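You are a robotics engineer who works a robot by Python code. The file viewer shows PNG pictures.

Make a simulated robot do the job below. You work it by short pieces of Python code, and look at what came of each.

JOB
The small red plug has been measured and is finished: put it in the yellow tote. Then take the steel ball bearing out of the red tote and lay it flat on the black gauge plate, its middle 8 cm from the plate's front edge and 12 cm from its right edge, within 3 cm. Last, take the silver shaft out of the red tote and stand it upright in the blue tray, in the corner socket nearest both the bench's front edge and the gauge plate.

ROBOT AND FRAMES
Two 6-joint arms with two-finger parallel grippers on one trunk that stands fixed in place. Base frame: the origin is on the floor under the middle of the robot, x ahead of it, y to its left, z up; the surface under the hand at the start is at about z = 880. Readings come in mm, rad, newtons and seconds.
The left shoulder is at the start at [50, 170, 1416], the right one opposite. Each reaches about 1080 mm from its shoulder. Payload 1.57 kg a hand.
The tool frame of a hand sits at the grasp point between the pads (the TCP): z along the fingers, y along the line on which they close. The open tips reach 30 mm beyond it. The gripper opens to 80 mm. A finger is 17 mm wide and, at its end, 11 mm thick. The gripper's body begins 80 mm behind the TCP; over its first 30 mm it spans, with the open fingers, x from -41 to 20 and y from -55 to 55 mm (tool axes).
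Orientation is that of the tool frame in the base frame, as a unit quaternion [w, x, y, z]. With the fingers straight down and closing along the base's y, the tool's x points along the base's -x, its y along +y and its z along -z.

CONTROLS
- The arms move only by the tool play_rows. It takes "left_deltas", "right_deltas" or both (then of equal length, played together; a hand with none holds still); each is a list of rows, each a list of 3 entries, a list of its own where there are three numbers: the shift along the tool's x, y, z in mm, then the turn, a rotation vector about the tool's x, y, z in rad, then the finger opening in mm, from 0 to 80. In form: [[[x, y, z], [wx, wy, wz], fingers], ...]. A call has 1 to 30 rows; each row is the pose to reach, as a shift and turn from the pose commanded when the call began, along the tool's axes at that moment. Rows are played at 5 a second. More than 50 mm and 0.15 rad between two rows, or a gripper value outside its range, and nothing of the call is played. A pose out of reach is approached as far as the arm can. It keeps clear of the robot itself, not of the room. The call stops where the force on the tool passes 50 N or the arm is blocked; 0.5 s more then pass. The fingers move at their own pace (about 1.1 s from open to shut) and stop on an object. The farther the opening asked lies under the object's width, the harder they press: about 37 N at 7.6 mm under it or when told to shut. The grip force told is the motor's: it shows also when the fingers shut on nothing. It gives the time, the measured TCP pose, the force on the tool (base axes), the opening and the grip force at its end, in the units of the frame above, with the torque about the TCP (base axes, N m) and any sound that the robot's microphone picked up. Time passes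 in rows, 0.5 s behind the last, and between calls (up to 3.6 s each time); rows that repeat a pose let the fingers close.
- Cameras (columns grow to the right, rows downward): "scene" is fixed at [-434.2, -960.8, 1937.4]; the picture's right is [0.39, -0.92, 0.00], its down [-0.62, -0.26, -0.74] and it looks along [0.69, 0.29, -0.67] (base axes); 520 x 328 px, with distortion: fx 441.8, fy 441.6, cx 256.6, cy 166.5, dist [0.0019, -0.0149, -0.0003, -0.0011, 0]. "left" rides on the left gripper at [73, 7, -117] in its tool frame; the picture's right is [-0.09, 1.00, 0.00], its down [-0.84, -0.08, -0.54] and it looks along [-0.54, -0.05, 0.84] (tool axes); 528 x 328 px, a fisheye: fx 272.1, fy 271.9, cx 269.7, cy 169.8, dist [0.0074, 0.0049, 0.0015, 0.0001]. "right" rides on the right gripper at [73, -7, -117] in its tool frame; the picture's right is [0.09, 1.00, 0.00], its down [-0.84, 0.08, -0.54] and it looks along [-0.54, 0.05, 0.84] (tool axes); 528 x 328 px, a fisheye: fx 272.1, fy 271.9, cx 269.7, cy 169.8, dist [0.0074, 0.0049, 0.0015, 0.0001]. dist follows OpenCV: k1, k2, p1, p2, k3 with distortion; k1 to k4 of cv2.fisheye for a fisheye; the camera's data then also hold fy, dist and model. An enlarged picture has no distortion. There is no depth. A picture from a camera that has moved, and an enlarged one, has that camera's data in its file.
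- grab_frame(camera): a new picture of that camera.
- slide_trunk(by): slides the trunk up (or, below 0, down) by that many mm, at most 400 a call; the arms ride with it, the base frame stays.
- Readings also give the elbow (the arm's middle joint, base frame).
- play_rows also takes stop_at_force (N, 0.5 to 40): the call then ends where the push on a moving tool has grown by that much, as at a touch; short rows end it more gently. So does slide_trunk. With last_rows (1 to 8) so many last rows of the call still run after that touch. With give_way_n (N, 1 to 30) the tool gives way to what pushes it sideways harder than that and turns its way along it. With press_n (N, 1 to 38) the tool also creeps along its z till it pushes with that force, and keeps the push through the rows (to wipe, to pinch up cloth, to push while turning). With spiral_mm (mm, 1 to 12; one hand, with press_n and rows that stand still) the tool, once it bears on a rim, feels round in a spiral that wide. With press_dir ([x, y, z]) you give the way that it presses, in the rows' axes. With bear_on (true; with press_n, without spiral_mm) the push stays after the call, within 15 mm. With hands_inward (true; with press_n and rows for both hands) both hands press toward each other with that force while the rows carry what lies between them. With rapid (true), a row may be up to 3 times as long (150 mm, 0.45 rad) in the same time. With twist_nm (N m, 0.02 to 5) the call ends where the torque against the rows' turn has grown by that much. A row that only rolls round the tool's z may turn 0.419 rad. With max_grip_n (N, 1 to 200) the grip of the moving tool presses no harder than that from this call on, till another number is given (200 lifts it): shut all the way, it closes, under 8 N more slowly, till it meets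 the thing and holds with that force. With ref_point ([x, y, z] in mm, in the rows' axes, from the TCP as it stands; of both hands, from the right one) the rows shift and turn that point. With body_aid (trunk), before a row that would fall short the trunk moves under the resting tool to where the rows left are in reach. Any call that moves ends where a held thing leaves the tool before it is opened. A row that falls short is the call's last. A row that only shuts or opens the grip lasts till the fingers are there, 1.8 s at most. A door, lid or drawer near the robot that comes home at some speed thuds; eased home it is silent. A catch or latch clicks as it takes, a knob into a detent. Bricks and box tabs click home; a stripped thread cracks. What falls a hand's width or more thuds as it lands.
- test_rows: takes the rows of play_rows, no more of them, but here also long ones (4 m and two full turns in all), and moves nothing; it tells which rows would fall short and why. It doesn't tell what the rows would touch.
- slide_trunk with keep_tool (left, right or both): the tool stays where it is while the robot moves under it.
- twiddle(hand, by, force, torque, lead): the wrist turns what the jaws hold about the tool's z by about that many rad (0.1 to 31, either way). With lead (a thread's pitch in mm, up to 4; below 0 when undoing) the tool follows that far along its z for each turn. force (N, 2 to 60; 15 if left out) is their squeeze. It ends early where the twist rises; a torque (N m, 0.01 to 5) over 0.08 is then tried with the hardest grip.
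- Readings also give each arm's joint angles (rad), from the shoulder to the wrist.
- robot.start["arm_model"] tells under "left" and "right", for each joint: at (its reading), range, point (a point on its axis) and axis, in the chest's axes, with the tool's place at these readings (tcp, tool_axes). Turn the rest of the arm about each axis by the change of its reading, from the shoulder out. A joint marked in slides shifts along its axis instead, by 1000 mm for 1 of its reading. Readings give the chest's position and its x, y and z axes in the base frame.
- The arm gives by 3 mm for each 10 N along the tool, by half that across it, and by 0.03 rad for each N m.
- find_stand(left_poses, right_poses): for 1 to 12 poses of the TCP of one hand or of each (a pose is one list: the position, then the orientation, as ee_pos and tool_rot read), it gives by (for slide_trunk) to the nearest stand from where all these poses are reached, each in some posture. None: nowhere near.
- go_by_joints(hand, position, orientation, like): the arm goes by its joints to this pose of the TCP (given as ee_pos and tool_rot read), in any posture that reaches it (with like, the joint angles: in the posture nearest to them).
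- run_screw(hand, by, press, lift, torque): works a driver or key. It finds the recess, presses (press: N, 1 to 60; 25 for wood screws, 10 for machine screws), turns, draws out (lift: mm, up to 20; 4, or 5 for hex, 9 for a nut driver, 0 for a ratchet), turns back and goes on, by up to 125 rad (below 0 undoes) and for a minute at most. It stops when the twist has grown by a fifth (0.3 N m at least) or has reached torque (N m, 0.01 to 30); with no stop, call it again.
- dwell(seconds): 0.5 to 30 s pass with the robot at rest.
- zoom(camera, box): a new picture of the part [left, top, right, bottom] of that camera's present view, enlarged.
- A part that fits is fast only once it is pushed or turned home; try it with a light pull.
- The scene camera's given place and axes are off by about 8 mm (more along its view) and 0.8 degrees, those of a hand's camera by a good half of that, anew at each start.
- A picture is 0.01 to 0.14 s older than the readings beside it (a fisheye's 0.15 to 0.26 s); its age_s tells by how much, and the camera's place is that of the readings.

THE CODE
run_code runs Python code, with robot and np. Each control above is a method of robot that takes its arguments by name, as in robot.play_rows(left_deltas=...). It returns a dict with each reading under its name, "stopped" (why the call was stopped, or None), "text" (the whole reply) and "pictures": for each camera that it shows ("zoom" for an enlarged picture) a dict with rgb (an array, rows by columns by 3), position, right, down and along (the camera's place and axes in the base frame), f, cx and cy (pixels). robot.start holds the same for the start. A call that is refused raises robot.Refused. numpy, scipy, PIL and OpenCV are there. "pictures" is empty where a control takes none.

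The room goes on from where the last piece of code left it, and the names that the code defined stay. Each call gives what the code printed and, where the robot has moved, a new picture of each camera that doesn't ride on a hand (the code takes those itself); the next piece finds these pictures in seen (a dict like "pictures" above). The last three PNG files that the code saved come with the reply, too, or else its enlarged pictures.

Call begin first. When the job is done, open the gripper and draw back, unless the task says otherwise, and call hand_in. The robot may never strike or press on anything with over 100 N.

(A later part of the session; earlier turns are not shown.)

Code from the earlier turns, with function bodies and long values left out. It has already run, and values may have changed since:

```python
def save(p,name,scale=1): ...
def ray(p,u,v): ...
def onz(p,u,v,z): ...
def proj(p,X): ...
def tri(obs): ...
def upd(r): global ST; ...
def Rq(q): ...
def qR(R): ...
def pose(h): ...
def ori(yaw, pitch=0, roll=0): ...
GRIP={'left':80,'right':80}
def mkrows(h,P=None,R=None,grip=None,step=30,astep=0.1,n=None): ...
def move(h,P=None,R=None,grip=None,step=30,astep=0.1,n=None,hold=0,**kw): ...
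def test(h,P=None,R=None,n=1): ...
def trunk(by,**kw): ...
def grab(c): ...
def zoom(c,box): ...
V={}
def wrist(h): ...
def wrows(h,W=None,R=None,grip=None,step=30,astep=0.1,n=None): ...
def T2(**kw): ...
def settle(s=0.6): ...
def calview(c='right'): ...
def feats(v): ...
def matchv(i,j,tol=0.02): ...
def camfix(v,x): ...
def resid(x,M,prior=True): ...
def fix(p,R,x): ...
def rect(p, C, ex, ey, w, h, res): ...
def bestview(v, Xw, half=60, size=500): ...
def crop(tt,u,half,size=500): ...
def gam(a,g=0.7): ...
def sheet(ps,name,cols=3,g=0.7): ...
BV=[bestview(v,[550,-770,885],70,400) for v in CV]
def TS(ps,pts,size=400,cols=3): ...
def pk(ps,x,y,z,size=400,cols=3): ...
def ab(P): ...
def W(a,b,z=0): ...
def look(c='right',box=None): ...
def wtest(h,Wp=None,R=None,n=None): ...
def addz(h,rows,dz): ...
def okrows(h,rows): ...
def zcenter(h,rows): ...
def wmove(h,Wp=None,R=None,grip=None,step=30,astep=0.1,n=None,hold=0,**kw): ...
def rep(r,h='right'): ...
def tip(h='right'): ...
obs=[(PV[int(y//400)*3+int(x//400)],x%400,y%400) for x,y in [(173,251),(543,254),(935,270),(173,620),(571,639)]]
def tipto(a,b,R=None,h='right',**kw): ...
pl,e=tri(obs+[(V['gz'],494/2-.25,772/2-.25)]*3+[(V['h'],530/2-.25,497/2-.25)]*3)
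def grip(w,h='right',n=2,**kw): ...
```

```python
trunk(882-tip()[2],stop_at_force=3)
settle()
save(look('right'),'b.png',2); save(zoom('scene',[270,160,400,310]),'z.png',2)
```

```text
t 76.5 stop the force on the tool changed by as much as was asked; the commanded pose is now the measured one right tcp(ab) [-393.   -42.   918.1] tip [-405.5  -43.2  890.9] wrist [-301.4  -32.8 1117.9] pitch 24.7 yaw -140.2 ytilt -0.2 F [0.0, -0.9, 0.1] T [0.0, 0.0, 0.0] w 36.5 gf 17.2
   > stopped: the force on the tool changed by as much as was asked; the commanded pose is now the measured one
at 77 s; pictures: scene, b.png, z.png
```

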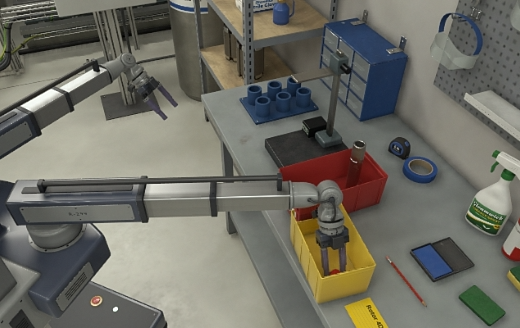

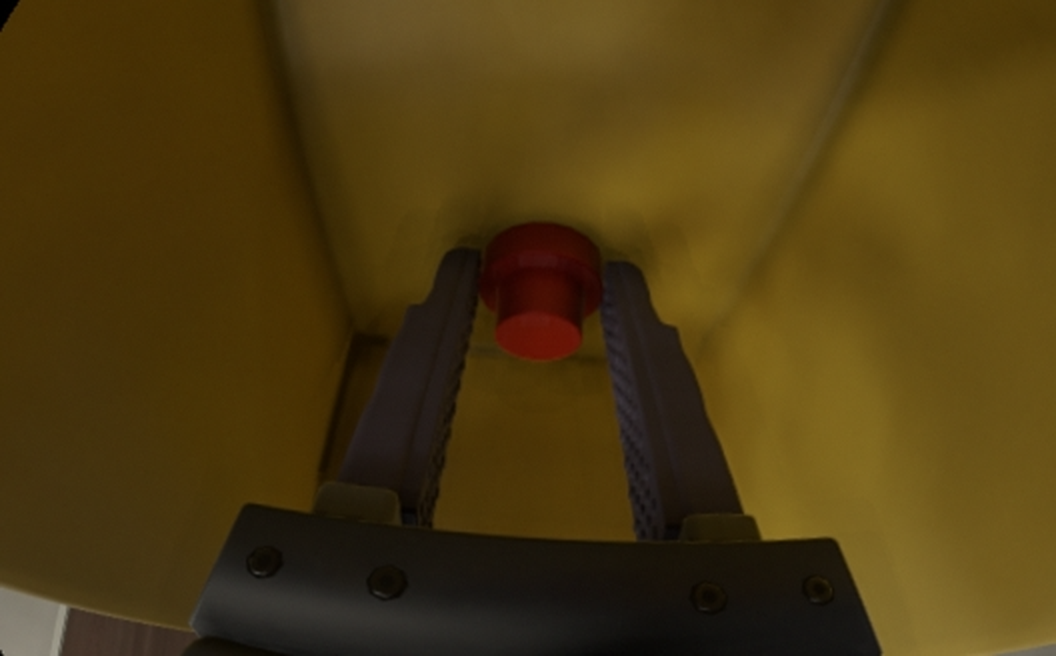

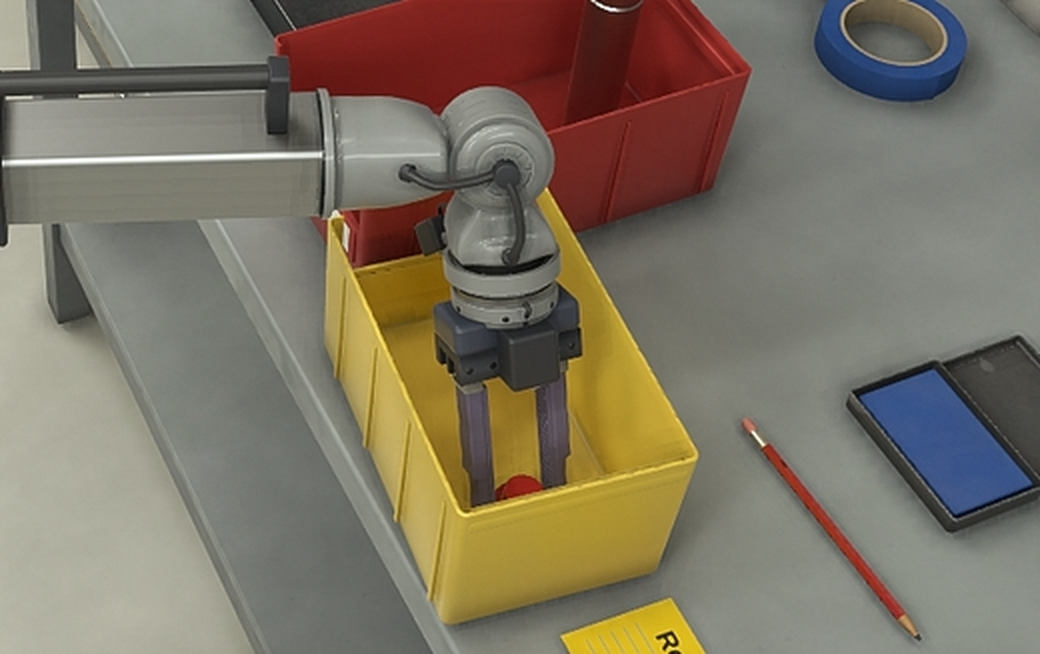

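```python
grip(54,n=5)
trunk(30)
settle(); save(look('right'),'a.png',2)
trunk(1060-tip()[2])
tipto(-250,-40,ori(-70,20),step=25,grip=80)
tipto(-134,30,ori(-45,20),step=25)
settle()
V['j']=look('right'); V['jz']=look('right',[170,0,370,200]); save(V['j'],'b.png',2); save(V['jz'],'z.png',2)
```

```text
t 78.7 stop None right tcp(ab) [-392.9  -42.   918.4] tip [-405.4  -43.3  891.1] wrist [-301.5  -32.5 1118.3] pitch 24.7 yaw -140.2 ytilt -0.3 F [-1.2, 0.1, 0.1] T [0.0, -0.01, -0.01] w 53.4 gf 0.0
t 79.8 stop None right tcp(ab) [-391.4  -40.6  946.9] tip [-403.9  -41.9  919.6] wrist [-300.   -31.  1146.8] pitch 24.7 yaw -140.2 ytilt -0.3 F [-1.0, -0.8, -0.7] T [-0.01, -0.01, 0.01] w 53.4 gf 0.0
t 82.5 stop None right tcp(ab) [-391.2  -42.3 1085.7] tip [-403.7  -43.6 1058.4] wrist [-299.8  -32.7 1285.6] pitch 24.7 yaw -140.2 ytilt -0.3 F [-0.6, -0.3, 0.4] T [-0.02, -0.02, 0.02] w 53.4 gf 0.0
dz (0.4375, [-2.1875, 3.0625])
t 85.6 stop None right tcp(ab) [-245.6  -47.1 1081.9] tip [-250.1  -37.7 1053.7] wrist [-212.8 -115.3 1288.4] pitch 20.1 yaw -69.9 ytilt -0.3 F [-0.1, -0.6, 0.3] T [0.01, -0.01, 0.0] w 79.7 gf 0.0
dz (0.4375, [-2.1875, 3.0625])
t 87.9 stop None right tcp(ab) [-135.3   17.1 1081.1] tip [-135.2   27.4 1052.9] wrist [-135.8  -58.7 1287.6] pitch 20.1 yaw -44.9 ytilt 0.1 F [0.0, 0.0, -0.4] T [0.01, -0.03, 0.0] w 79.7 gf 0.0
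at 88 s; pictures: scene, a.png, b.png, z.png
```

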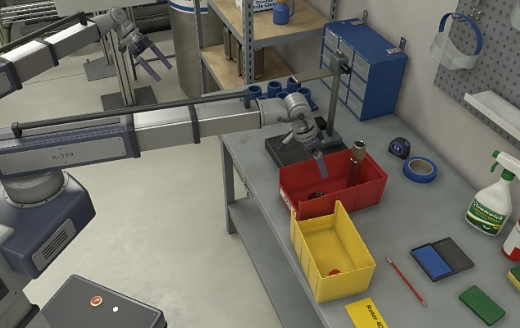

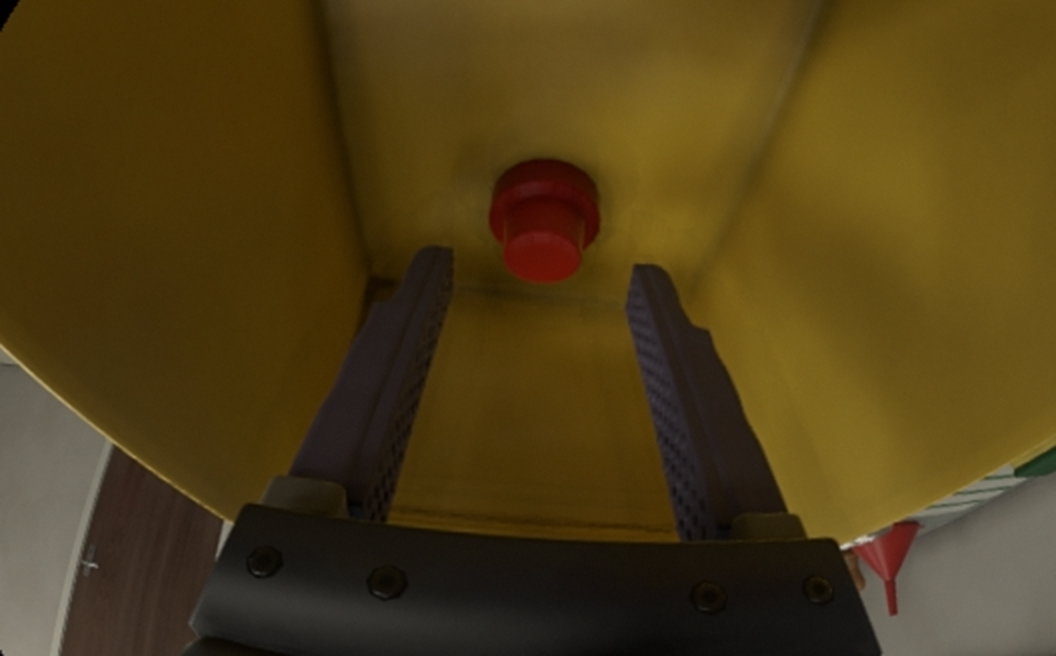

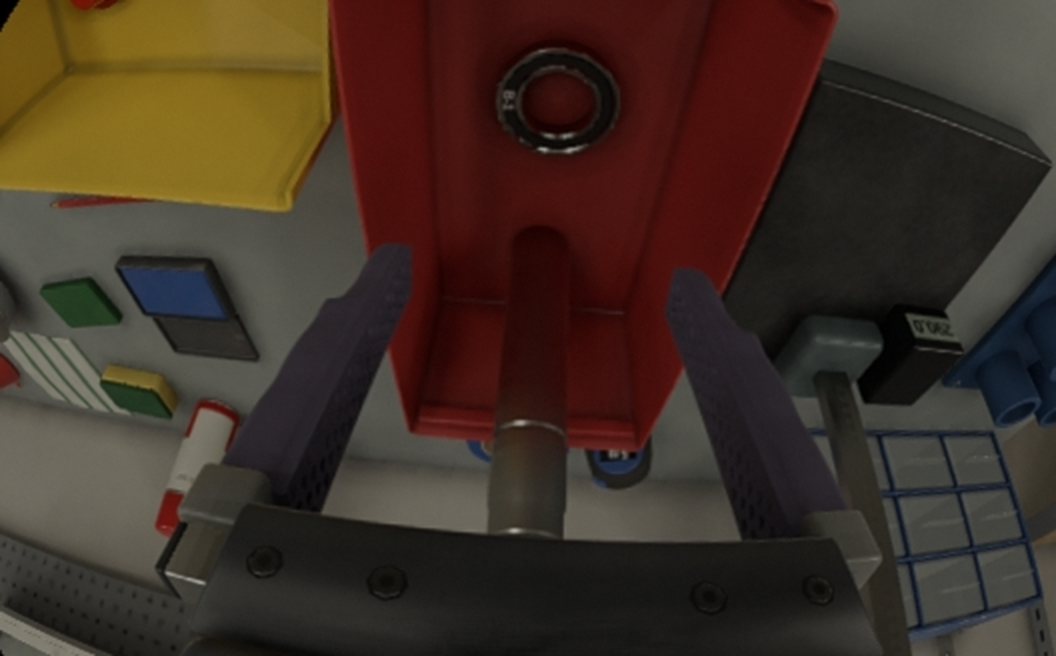

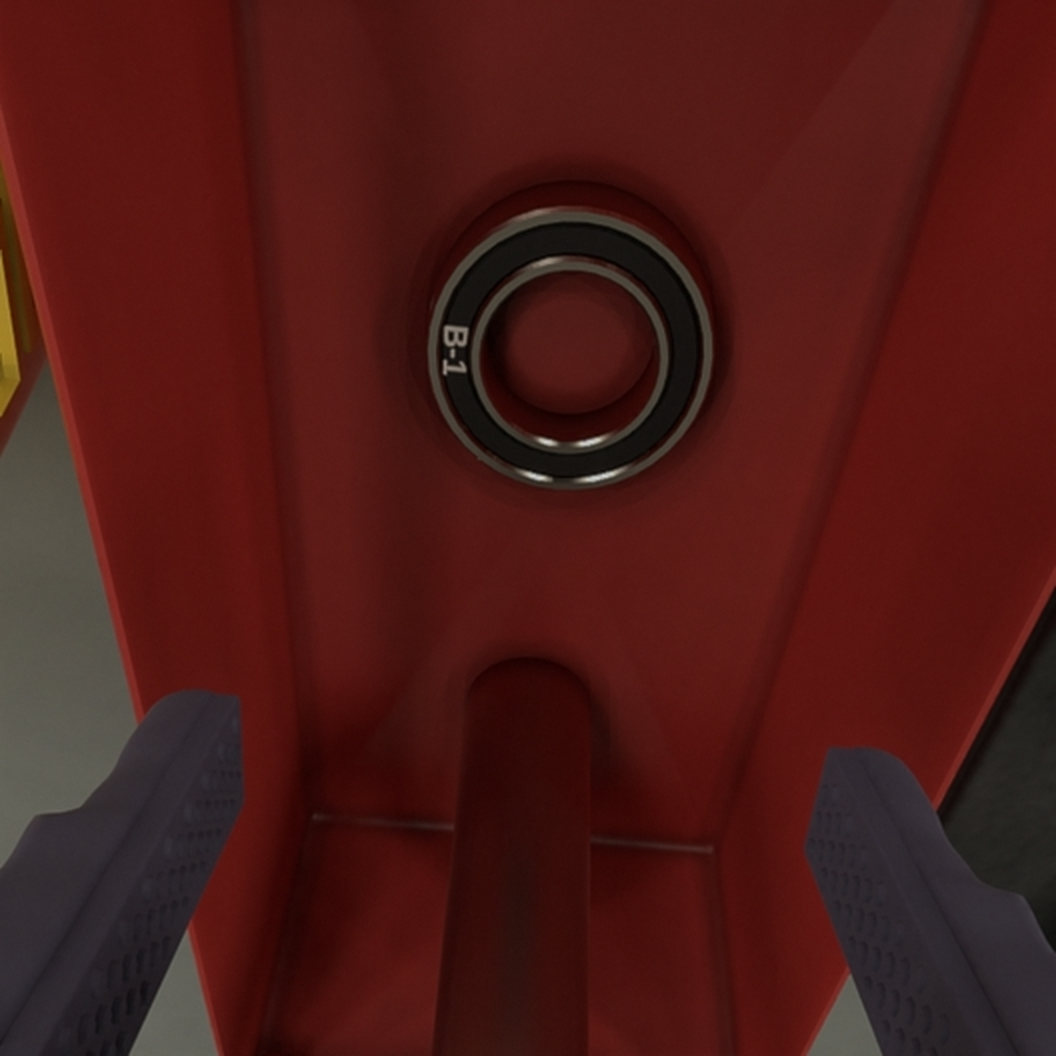

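```python
def o2(p,x,y,z): return onz(p,x/2-.25,y/2-.25,z)
bo=[(BV[0],163,160),(BV[3],190,151),(BV[4],173,176),(V['jz'],570/2-.25,352/2-.25),(V['ez'],606/2-.25,578/2-.25)]
b3,e=tri(bo); print(ab(b3),e)
for z in (895,899):
    pts=[o2(V['jz'],x,y,z) for x,y in[(428,352),(714,352),(570,207),(570,490)]]
    print(z,[ab(p) for p in pts],np.linalg.norm(pts[0]-pts[1]),np.linalg.norm(pts[2]-pts[3]))
print('bottom front',ab(o2(V['jz'],572,181,884)),'shaft foot',ab(o2(V['jz'],528,658,884)))
print('floor corners',ab(o2(V['jz'],314,817,884)),ab(o2(V['jz'],713,850,884)))
print('rims',ab(o2(V['jz'],5,140,1003)),ab(o2(V['jz'],135,690,1003)),ab(o2(V['jz'],1050,580,1003)))
```

```text
[-131.85   48.7   895.19] [1.1, 2.2, 1.4, 1.4, 1.1]
895 [array([-164.26,   50.96,  895.  ]), array([-97.61,  44.24, 895.  ]), array([-134.47,   16.31,  895.  ]), array([-127.02,   83.7 ,  895.  ])] 66.98241913423396 67.80255962026573
899 [array([-163.93,   48.86,  899.  ]), array([-98.27,  42.24, 899.  ]), array([-134.59,   14.72,  899.  ]), array([-127.24,   81.12,  899.  ])] 66.00124431776673 66.80937118587822
bottom front [-134.3   15.4  884. ] shaft foot [-132.89  149.94  884.  ]
floor corners [-203.59  232.09  884.  ] [-58.2 232.2 884. ]
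rims [-209.14  -27.54 1003.  ] [-209.36   64.52 1003.  ] [ -52.71   22.36 1003.  ]
at 88 s; pictures: none, as the robot has not moved
```

```python
tipto(-131,51,ori(-45,20),step=15)
trunk(985-tip()[2])
trunk(915-tip()[2],stop_at_force=4)
settle()
V['k']=look('right',[160,20,380,240]); save(V['k'],'b.png',2); save(zoom('scene',[250,100,400,250]),'z.png',2)
```

```text
dz (-1.3125, [-3.9375, 1.3125])
t 89.3 stop None right tcp(ab) [-129.8   40.1 1081.5] tip [-129.8   50.4 1053.3] wrist [-129.7  -35.4 1288.1] pitch 20.1 yaw -44.9 ytilt -0.0 F [0.4, 0.0, 0.7] T [0.01, 0.0, 0.0] w 79.7 gf 0.0
t 90.7 stop None right tcp(ab) [-130.    40.7 1013.2] tip [-130.   51.  985.] wrist [-130.3  -34.7 1219.9] pitch 20.0 yaw -44.9 ytilt 0.1 F [0.5, 0.1, -1.1] T [0.0, -0.03, -0.01] w 79.7 gf 0.1
t 95.5 stop None right tcp(ab) [-130.9   40.8  942.7] tip [-130.9   51.1  914.5] wrist [-131.2  -34.6 1149.4] pitch 20.0 yaw -44.9 ytilt 0.1 F [-0.1, 0.5, -0.1] T [-0.01, -0.01, -0.02] w 79.7 gf 0.0
at 96 s; pictures: scene, b.png, z.png
```

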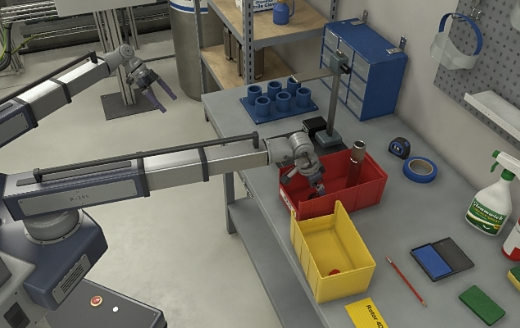

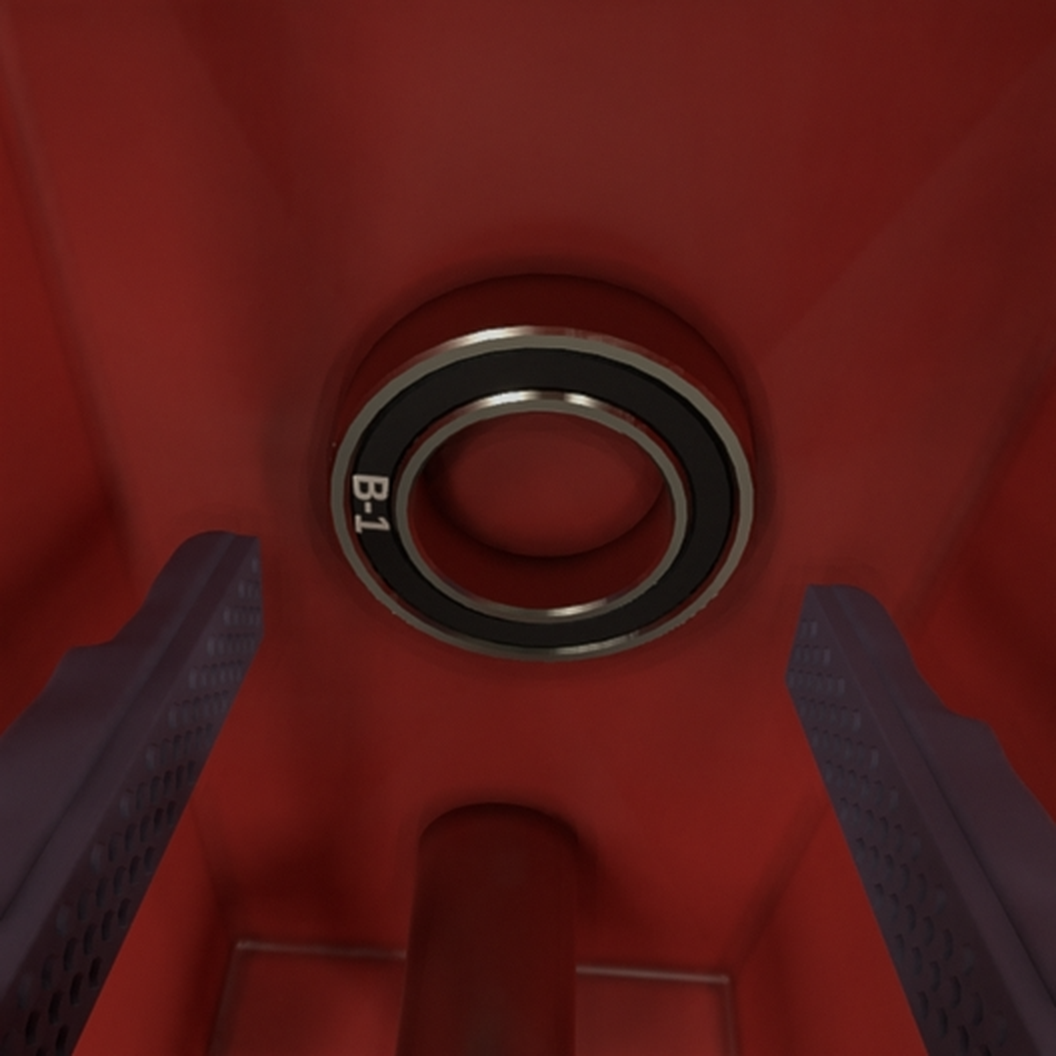

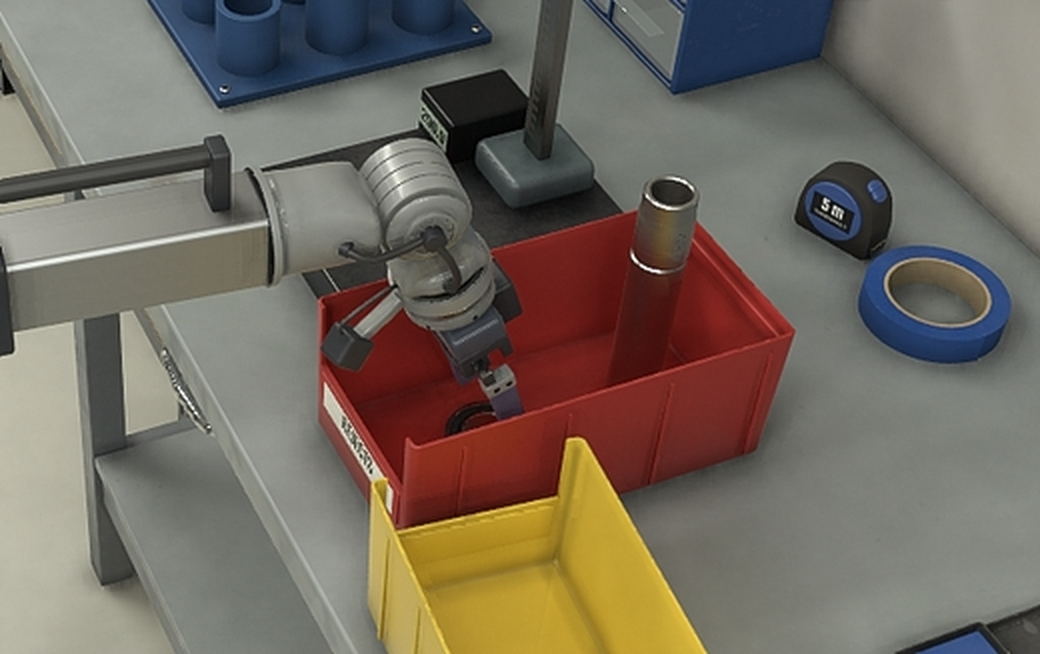

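```python
def circfit(P):
    P=np.array(P)[:,:2]; Mx=np.c_[2*P,np.ones(len(P))]; s=np.linalg.lstsq(Mx,(P**2).sum(1),rcond=None)[0]
    r=np.sqrt(s[2]+s[0]**2+s[1]**2); return s[:2],r,np.std(np.linalg.norm(P-s[:2],axis=1))
rim=[(331,500),(755,510),(545,661),(540,328),(385,605),(705,610)]
for z in (896,899): print(z,circfit([ab(o2(V['k'],x,y,z)) for x,y in rim]))
c,r,_=circfit([ab(o2(V['k'],x,y,898)) for x,y in rim])
if abs(c[0]-ab(tip())[0])>1.5 or abs(c[1]+2-ab(tip())[1])>2: tipto(c[0],c[1]+2,ori(-45,20))
trunk(884-tip()[2],stop_at_force=3)
settle()
V['k2']=look('right',[160,20,380,240]); save(V['k2'],'b.png',2)
```

```text
896 (array([-131.24,   49.77]), np.float64(34.04664719320379), np.float64(0.2872227499936013))
899 (array([-131.4 ,   47.12]), np.float64(33.29157552157928), np.float64(0.28085284928834764))
t 98.7 stop the force on the tool changed by as much as was asked; the commanded pose is now the measured one right tcp(ab) [-130.6   41.3  915. ] tip [-130.6   51.7  886.8] wrist [-130.6  -34.6 1121.5] pitch 20.2 yaw -44.9 ytilt -0.0 F [0.4, 0.8, 0.1] T [0.02, 0.02, 0.0] w 79.7 gf 0.2
   > stopped: the force on the tool changed by as much as was asked; the commanded pose is now the measured one
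at 99 s; pictures: scene, b.png
```

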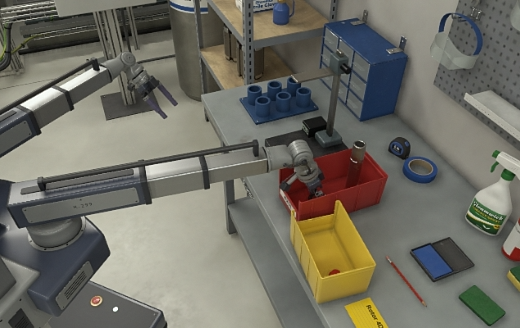

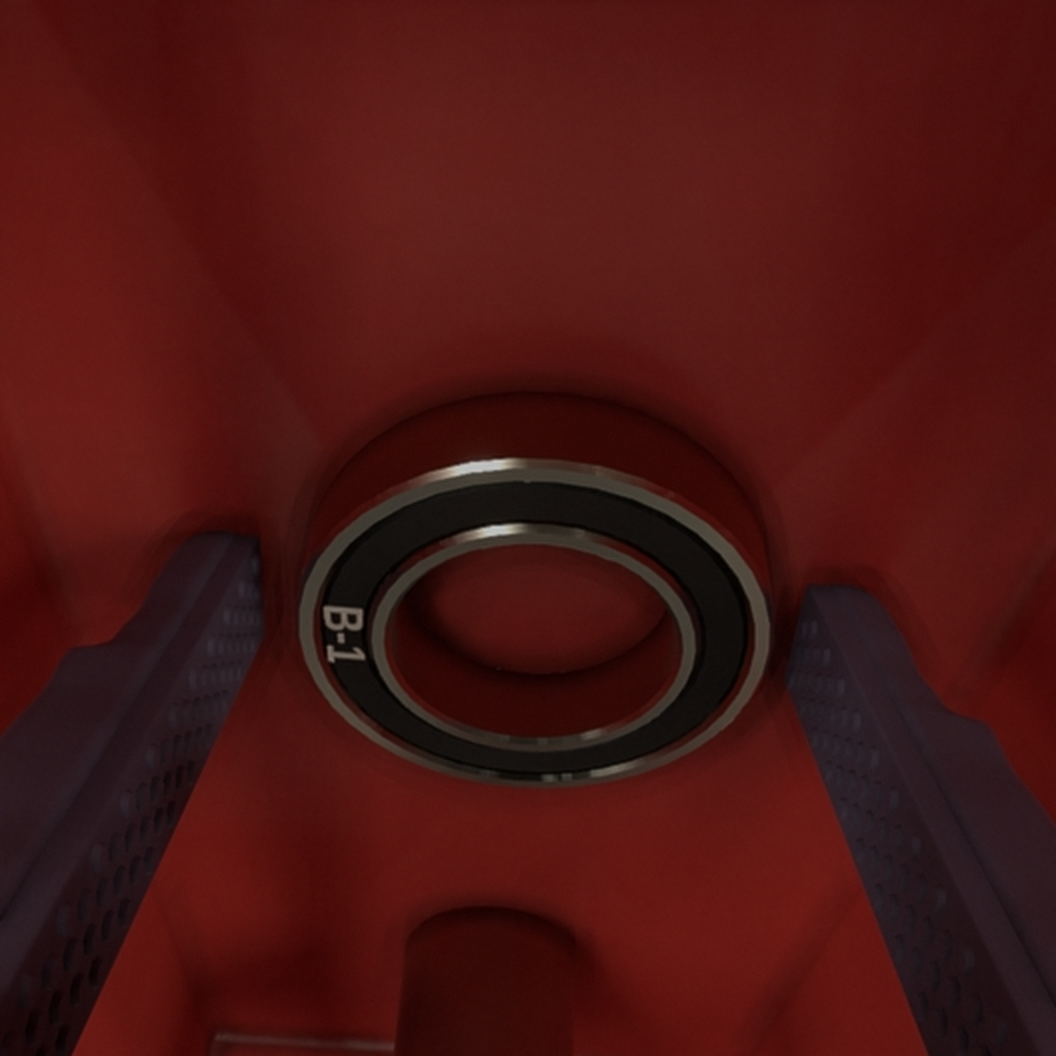

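```python
trunk(2.5)
grip(0,n=6,max_grip_n=32)
zg=tip()[2]
trunk(25)
settle(1.0); rep({'text':''})
V['k3']=look('right',[160,20,380,240]); save(V['k3'],'b.png',2)
```

```text
t 99.9 stop None right tcp(ab) [-130.    40.7  917.5] tip [-130.    51.   889.3] wrist [-130.3  -34.7 1124.2] pitch 20.0 yaw -44.9 ytilt 0.1 F [0.5, -0.8, 0.6] T [-0.01, 0.03, 0.02] w 79.7 gf 0.1
t 101.8 stop None right tcp(ab) [-129.9   40.7  917.3] tip [-129.8   51.   889.1] wrist [-130.2  -34.7 1124. ] pitch 20.0 yaw -44.9 ytilt 0.1 F [-0.4, -0.1, -0.6] T [-0.02, 0.02, 0.0] w 65.6 gf 29.1
t 102.6 stop None right tcp(ab) [-129.7   41.1  943.3] tip [-129.6   51.3  915.1] wrist [-130.2  -33.8 1150.2] pitch 19.9 yaw -44.9 ytilt 0.1 F [0.5, -0.3, -1.3] T [0.03, 0.03, 0.0] w 65.6 gf 29.1
t None stop None right tcp(ab) [-129.4   42.   943.7] tip [-129.3   52.2  915.5] wrist [-130.1  -33.3 1150.4] pitch 20.0 yaw -44.9 ytilt 0.2 F [-0.6, -0.4, -1.5] T [-0.02, 0.05, -0.02] w 65.6 gf 29.5
   >
at 104 s; pictures: scene, b.png
```

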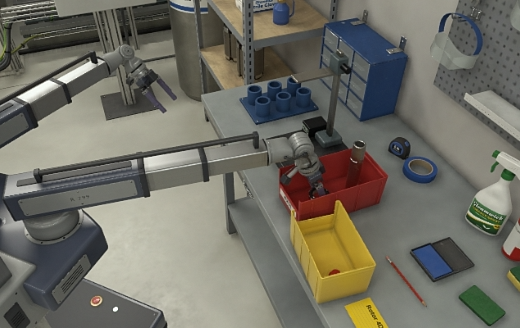

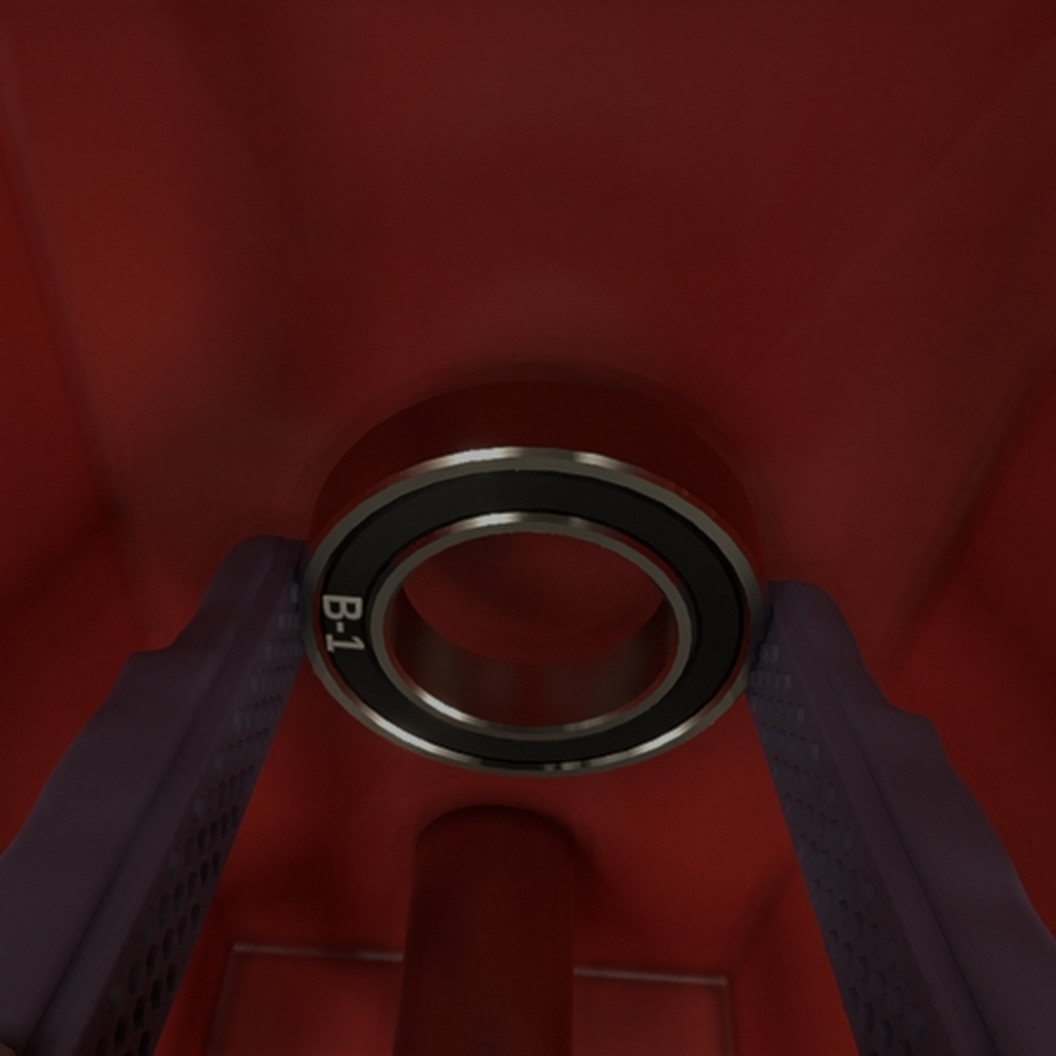

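```python
trunk(1045-tip()[2])
tipto(-130,-10,ori(-45,20),step=20)
tipto(120,-10,ori(-45,20),step=20)
trunk(938-tip()[2])
tipto(120,82,ori(-45,20),step=10,stop_at_force=5)
settle()
V['l']=look('right'); save(V['l'],'b.png',2); save(zoom('scene',[240,50,400,190]),'z.png',2); save(zoom('left',[220,150,340,270]),'a.png',2)
```

```text
t 105.5 stop None right tcp(ab) [-129.5   42.1 1073.8] tip [-129.4   52.4 1045.6] wrist [-130.3  -33.2 1280.5] pitch 20.0 yaw -44.8 ytilt 0.1 F [-0.6, 0.5, -1.7] T [0.03, 0.04, 0.03] w 65.6 gf 29.4
dz (0.4375, [-2.1875, 3.0625])
t 106.7 stop None right tcp(ab) [-130.1  -19.5 1072.4] tip [-130.    -9.2 1044.2] wrist [-130.8  -94.7 1279.1] pitch 20.0 yaw -44.9 ytilt 0.2 F [0.1, 0.2, -2.3] T [0.01, -0.02, 0.01] w 65.6 gf 28.7
dz (0.4375, [-2.1875, 3.0625])
t 109.8 stop None right tcp(ab) [ 120.8  -22.6 1072. ] tip [ 120.8  -12.4 1043.8] wrist [ 121.2  -97.2 1279. ] pitch 19.8 yaw -45.4 ytilt 0.0 F [-0.2, 0.1, -1.3] T [0.03, -0.01, 0.02] w 65.6 gf 29.4
t 111.6 stop None right tcp(ab) [119.6 -22.5 967. ] tip [119.4 -12.2 938.8] wrist [ 121.   -97.9 1173.7] pitch 20.1 yaw -45.4 ytilt -0.2 F [-0.6, -0.9, -1.5] T [-0.01, 0.01, -0.01] w 65.6 gf 28.9
dz (0.4375, [-2.1875, 3.0625])
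t 116.0 stop None right tcp(ab) [120.1  70.2 966.4] tip [120.   80.4 938.2] wrist [ 120.5   -4.6 1173.3] pitch 19.9 yaw -44.9 ytilt -0.1 F [-0.4, -0.2, -1.9] T [-0.05, 0.03, 0.0] w 65.6 gf 29.3
at 117 s; pictures: scene, b.png, z.png, a.png
```

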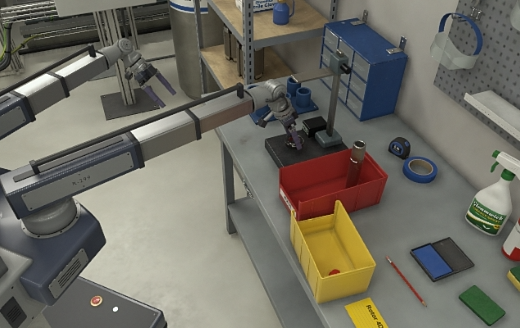

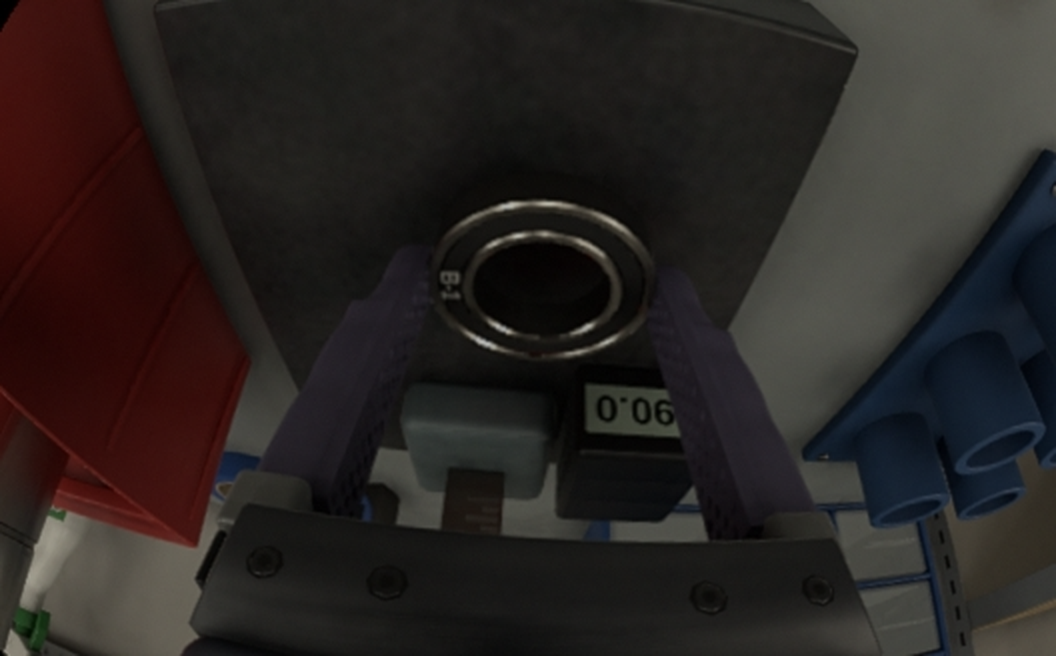

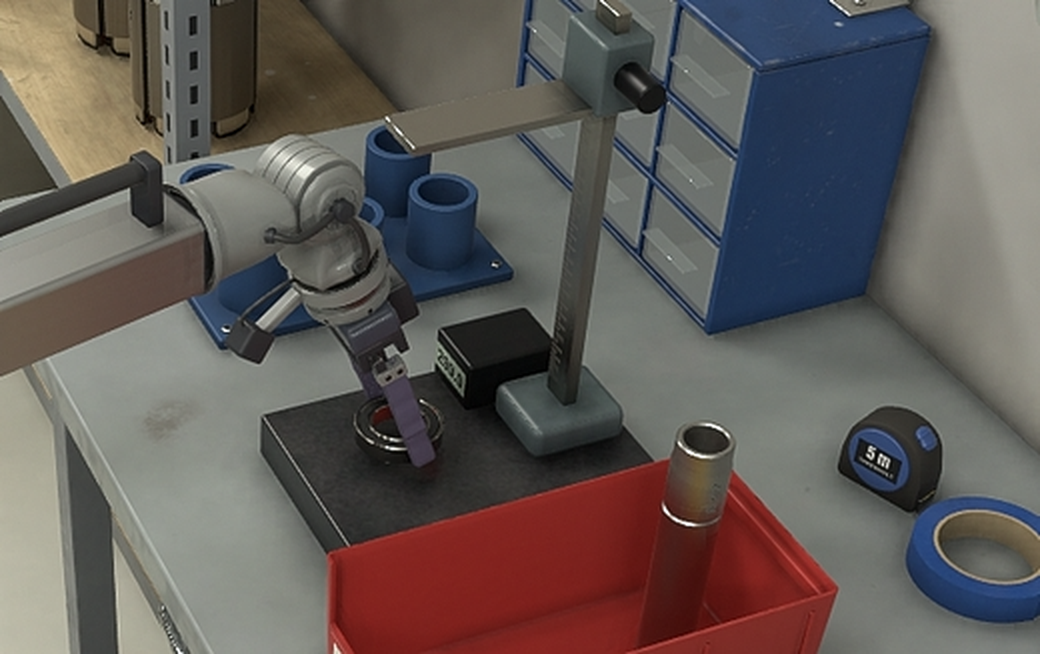

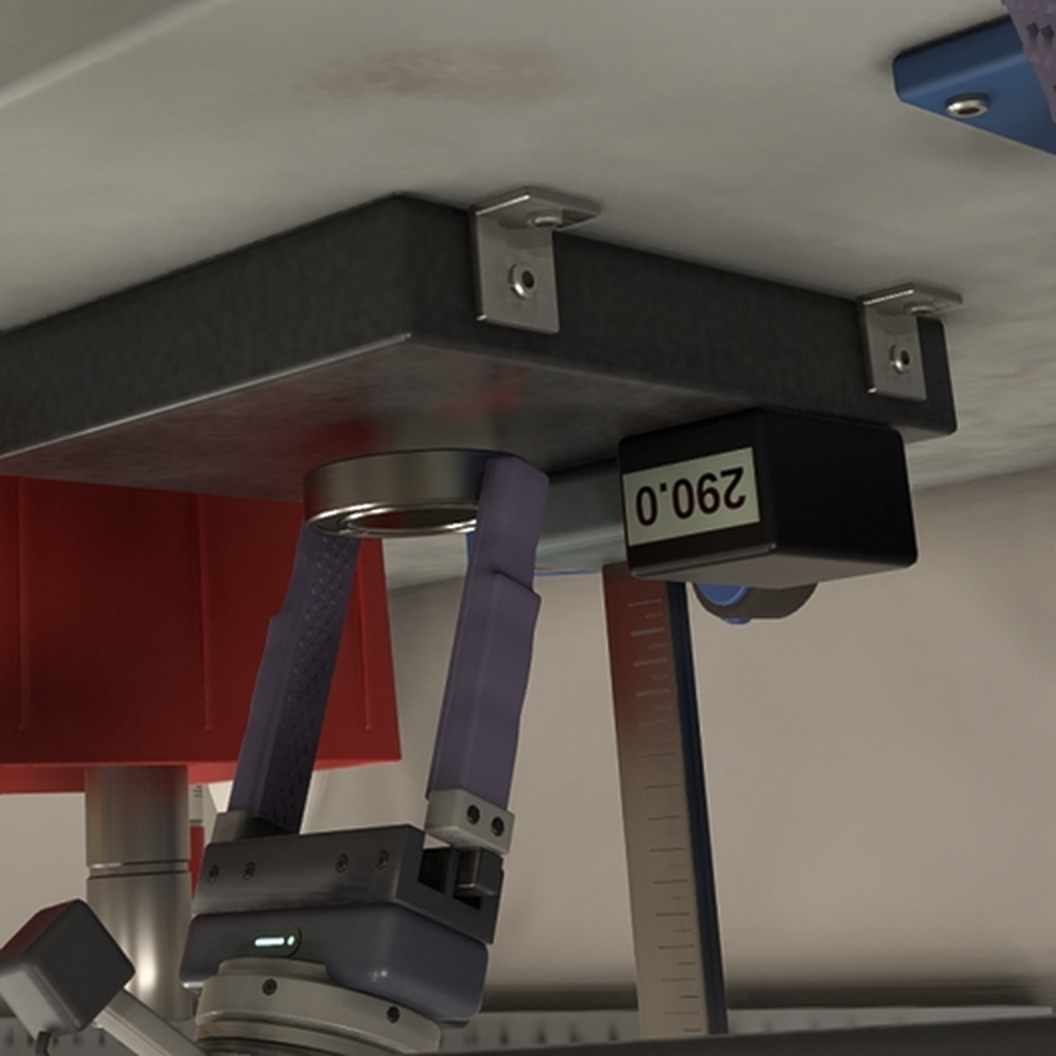

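```python
print('corners',ab(o2(V['l'],155,8,919)),ab(o2(V['l'],858,51,919)))
print(circfit([ab(o2(V['l'],x,y,947)) for x,y in[(431,280),(655,285),(542,198),(545,361),(465,218),(625,225)]]))
trunk(920-tip()[2],stop_at_force=3)
settle()
save(zoom('left',[220,150,340,270]),'a.png',2)
```

```text
corners [  2.3   -2.52 919.  ] [195.14  -2.74 919.  ]
(array([118.61,  75.18]), np.float64(33.224766743454076), np.float64(0.7012690459166305))
t 118.3 stop the force on the tool changed by as much as was asked; the commanded pose is now the measured one right tcp(ab) [120.7  70.6 953.2] tip [120.7  80.9 925. ] wrist [ 121.2   -5.2 1159.8] pitch 20.1 yaw -44.9 ytilt -0.2 F [0.7, -0.9, -0.5] T [-0.02, -0.01, -0.03] w 65.6 gf 29.6
   > stopped: the force on the tool changed by as much as was asked; the commanded pose is now the measured one
at 119 s; pictures: scene, a.png
```

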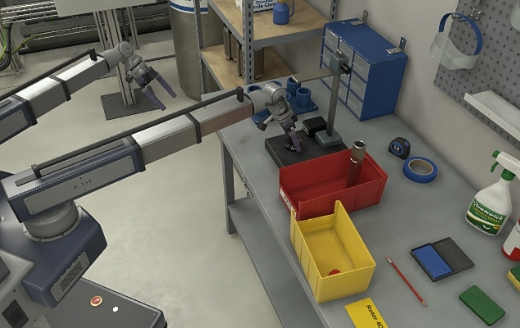

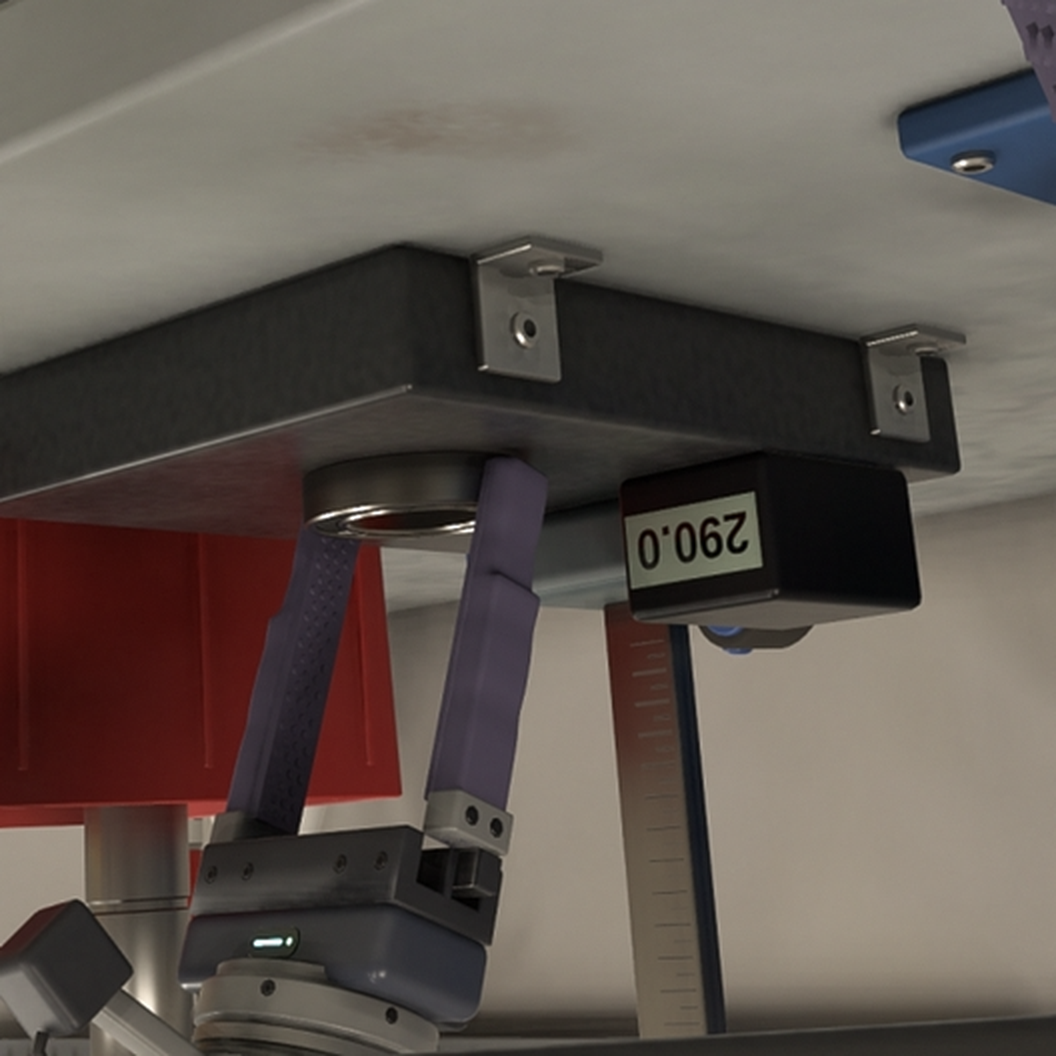

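```python
grip(80,n=5)
trunk(15)
tipto(120,-10,ori(-45,20),step=12)
trunk(1080-tip()[2])
settle()
V['m']=look('right'); V['mz']=look('right',[150,10,390,250]); save(V['mz'],'b.png',2); save(V['m'],'a.png',2)
```

```text
t 120.4 stop None right tcp(ab) [119.9  70.8 953.2] tip [119.9  81.1 925. ] wrist [ 120.4   -4.9 1159.8] pitch 20.1 yaw -44.9 ytilt -0.2 F [0.5, 0.5, 0.5] T [-0.02, -0.02, 0.0] w 79.9 gf 0.0
t 121.4 stop None right tcp(ab) [121.8  70.4 967.9] tip [121.8  80.7 939.7] wrist [ 122.3   -5.3 1174.5] pitch 20.1 yaw -44.8 ytilt -0.2 F [0.5, 0.2, -0.5] T [-0.02, -0.01, 0.0] w 79.9 gf 0.1
dz (0.0, [-3.0625, 3.0625])
t 123.4 stop None right tcp(ab) [117.2 -20.5 969.1] tip [117.2 -10.2 940.9] wrist [ 117.6  -96.3 1175.7] pitch 20.1 yaw -44.8 ytilt -0.2 F [-0.4, 0.7, -0.1] T [0.01, -0.03, -0.03] w 79.9 gf 0.1
t 125.5 stop None right tcp(ab) [ 117.8  -21.1 1107.2] tip [ 117.7  -10.8 1079. ] wrist [ 118.2  -96.8 1313.8] pitch 20.1 yaw -44.8 ytilt -0.2 F [0.4, 0.3, -0.4] T [0.0, 0.04, -0.02] w 79.9 gf 0.0
at 126 s; pictures: scene, b.png, a.png
```

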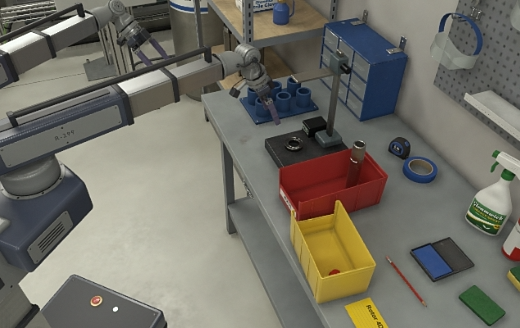

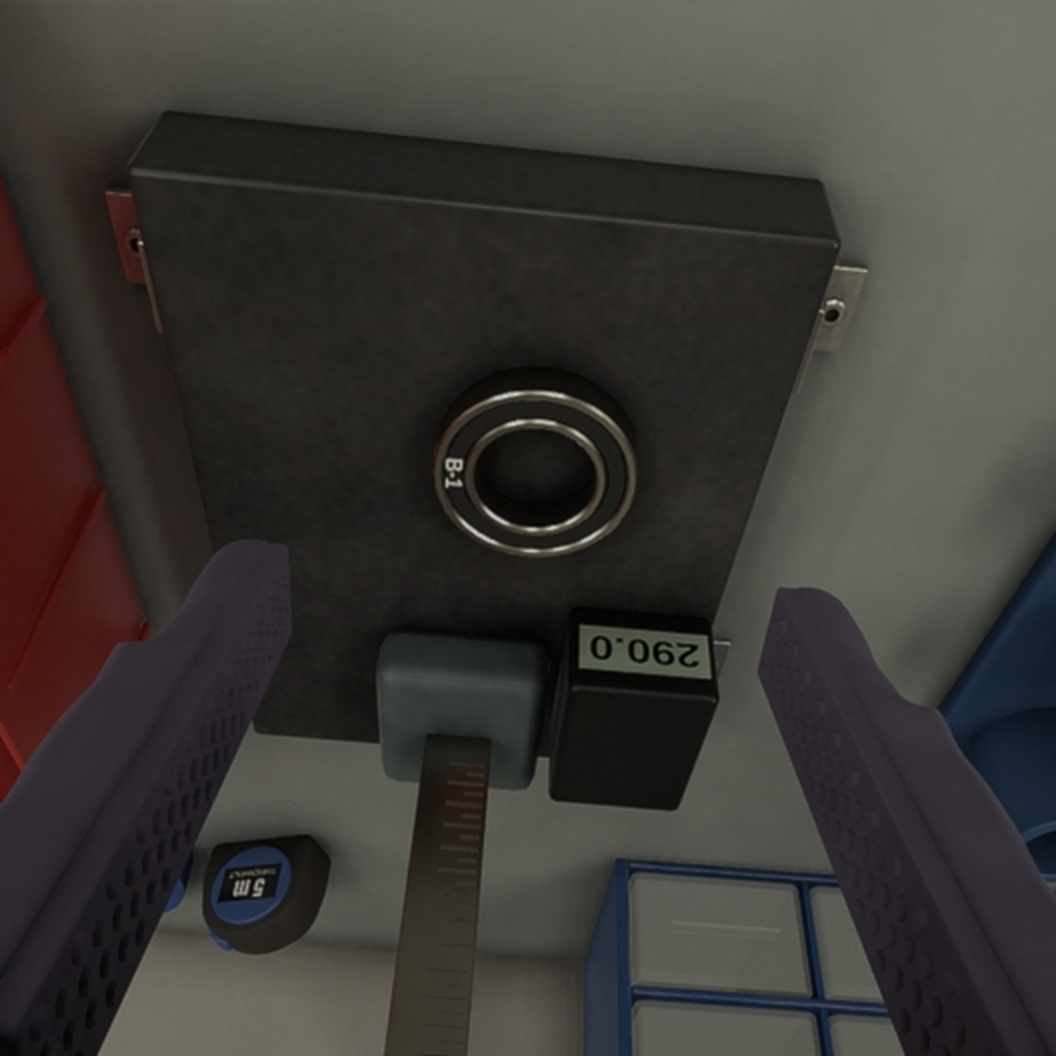

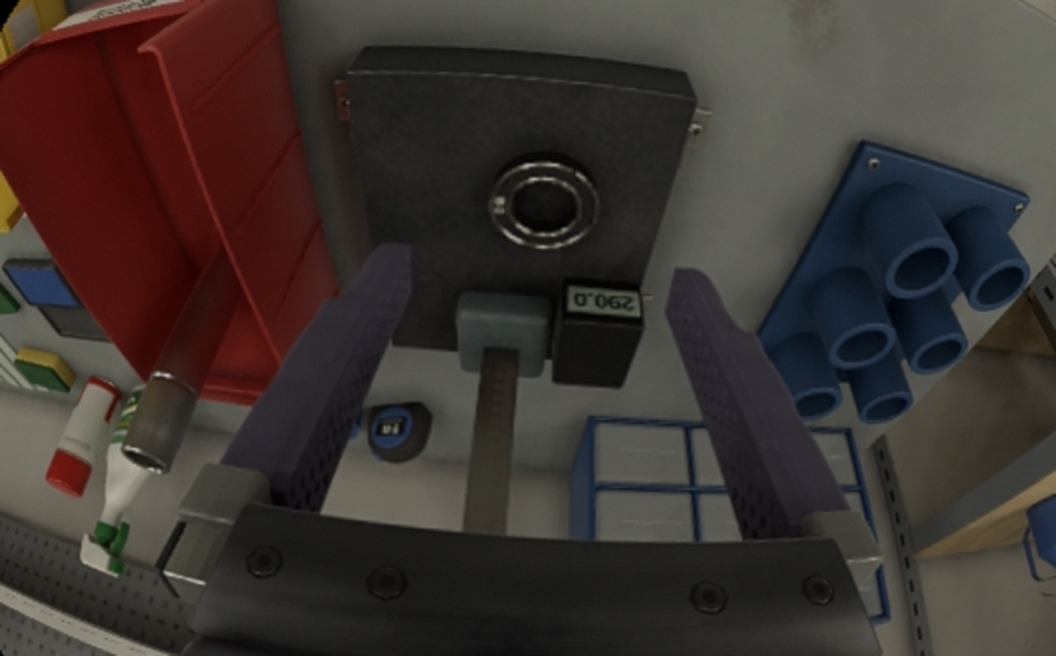

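```python
cs=[ab(o2(V['mz'],x,y,919)) for x,y in[(129,168),(841,245),(253,731)]]
c,r,sd=circfit([ab(o2(V['mz'],x,y,934)) for x,y in[(435,472),(637,478),(536,390),(536,558),(465,415),(608,535)]])
print(cs,c,r,sd,'from right edge',c[0]-cs[0][0],'from front',c[1]-(cs[0][1]*.4+cs[1][1]*.6))
def tcpto(a,b,R=None,h='right',**kw):
    R=pose(h)[1] if R is None else R
    return wmove(h,W(a,b)-220*R.apply([0,0,1]),R,**kw)
trunk(40)
tcpto(330,-20,ori(-25,15),step=25)
settle(); V['n']=look('right',[190,20,350,180])
tcpto(384,67,ori(-25,15),step=20)
settle(); V['o']=look('right',[200,0,340,140]); V['o0']=look('right')
save(V['n'],'a.png',2); save(V['o'],'b.png',2); save(look('left'),'z.png',2)
```

```text
[array([  1.58,  -3.24, 919.  ]), array([197.12,  -1.78, 919.  ]), array([ -1.01, 251.15, 919.  ])] [119.29  77.23] 33.64004825141303 0.43521209505803476 from right edge 117.71056792331281 from front 79.58807632441737
t 127.2 stop None right tcp(ab) [ 118.8  -20.4 1147.1] tip [ 118.8  -10.2 1118.9] wrist [ 119.5  -95.8 1353.8] pitch 20.0 yaw -44.9 ytilt -0.2 F [0.0, 0.5, -0.3] T [0.02, 0.02, 0.01] w 79.9 gf 0.1
dz (0.0, [-2.1875, 2.1875])
t 129.5 stop None right tcp(ab) [ 330.3  -18.  1141.1] tip [ 332.9  -10.8 1112.1] wrist [ 310.9  -70.3 1353.9] pitch 14.7 yaw -25.0 ytilt 0.1 F [1.2, -0.9, 0.2] T [0.03, -0.01, -0.01] w 79.9 gf 0.1
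dz (0.0, [-2.1875, 2.1875])
t 131.9 stop None right tcp(ab) [ 381.6   65.4 1141.5] tip [ 384.3   72.6 1112.5] wrist [ 362.    12.8 1354.2] pitch 14.8 yaw -24.8 ytilt 0.1 F [1.1, 0.3, -0.3] T [0.0, -0.03, -0.01] w 79.9 gf 0.1
at 132 s; pictures: scene, a.png, b.png, z.png
```

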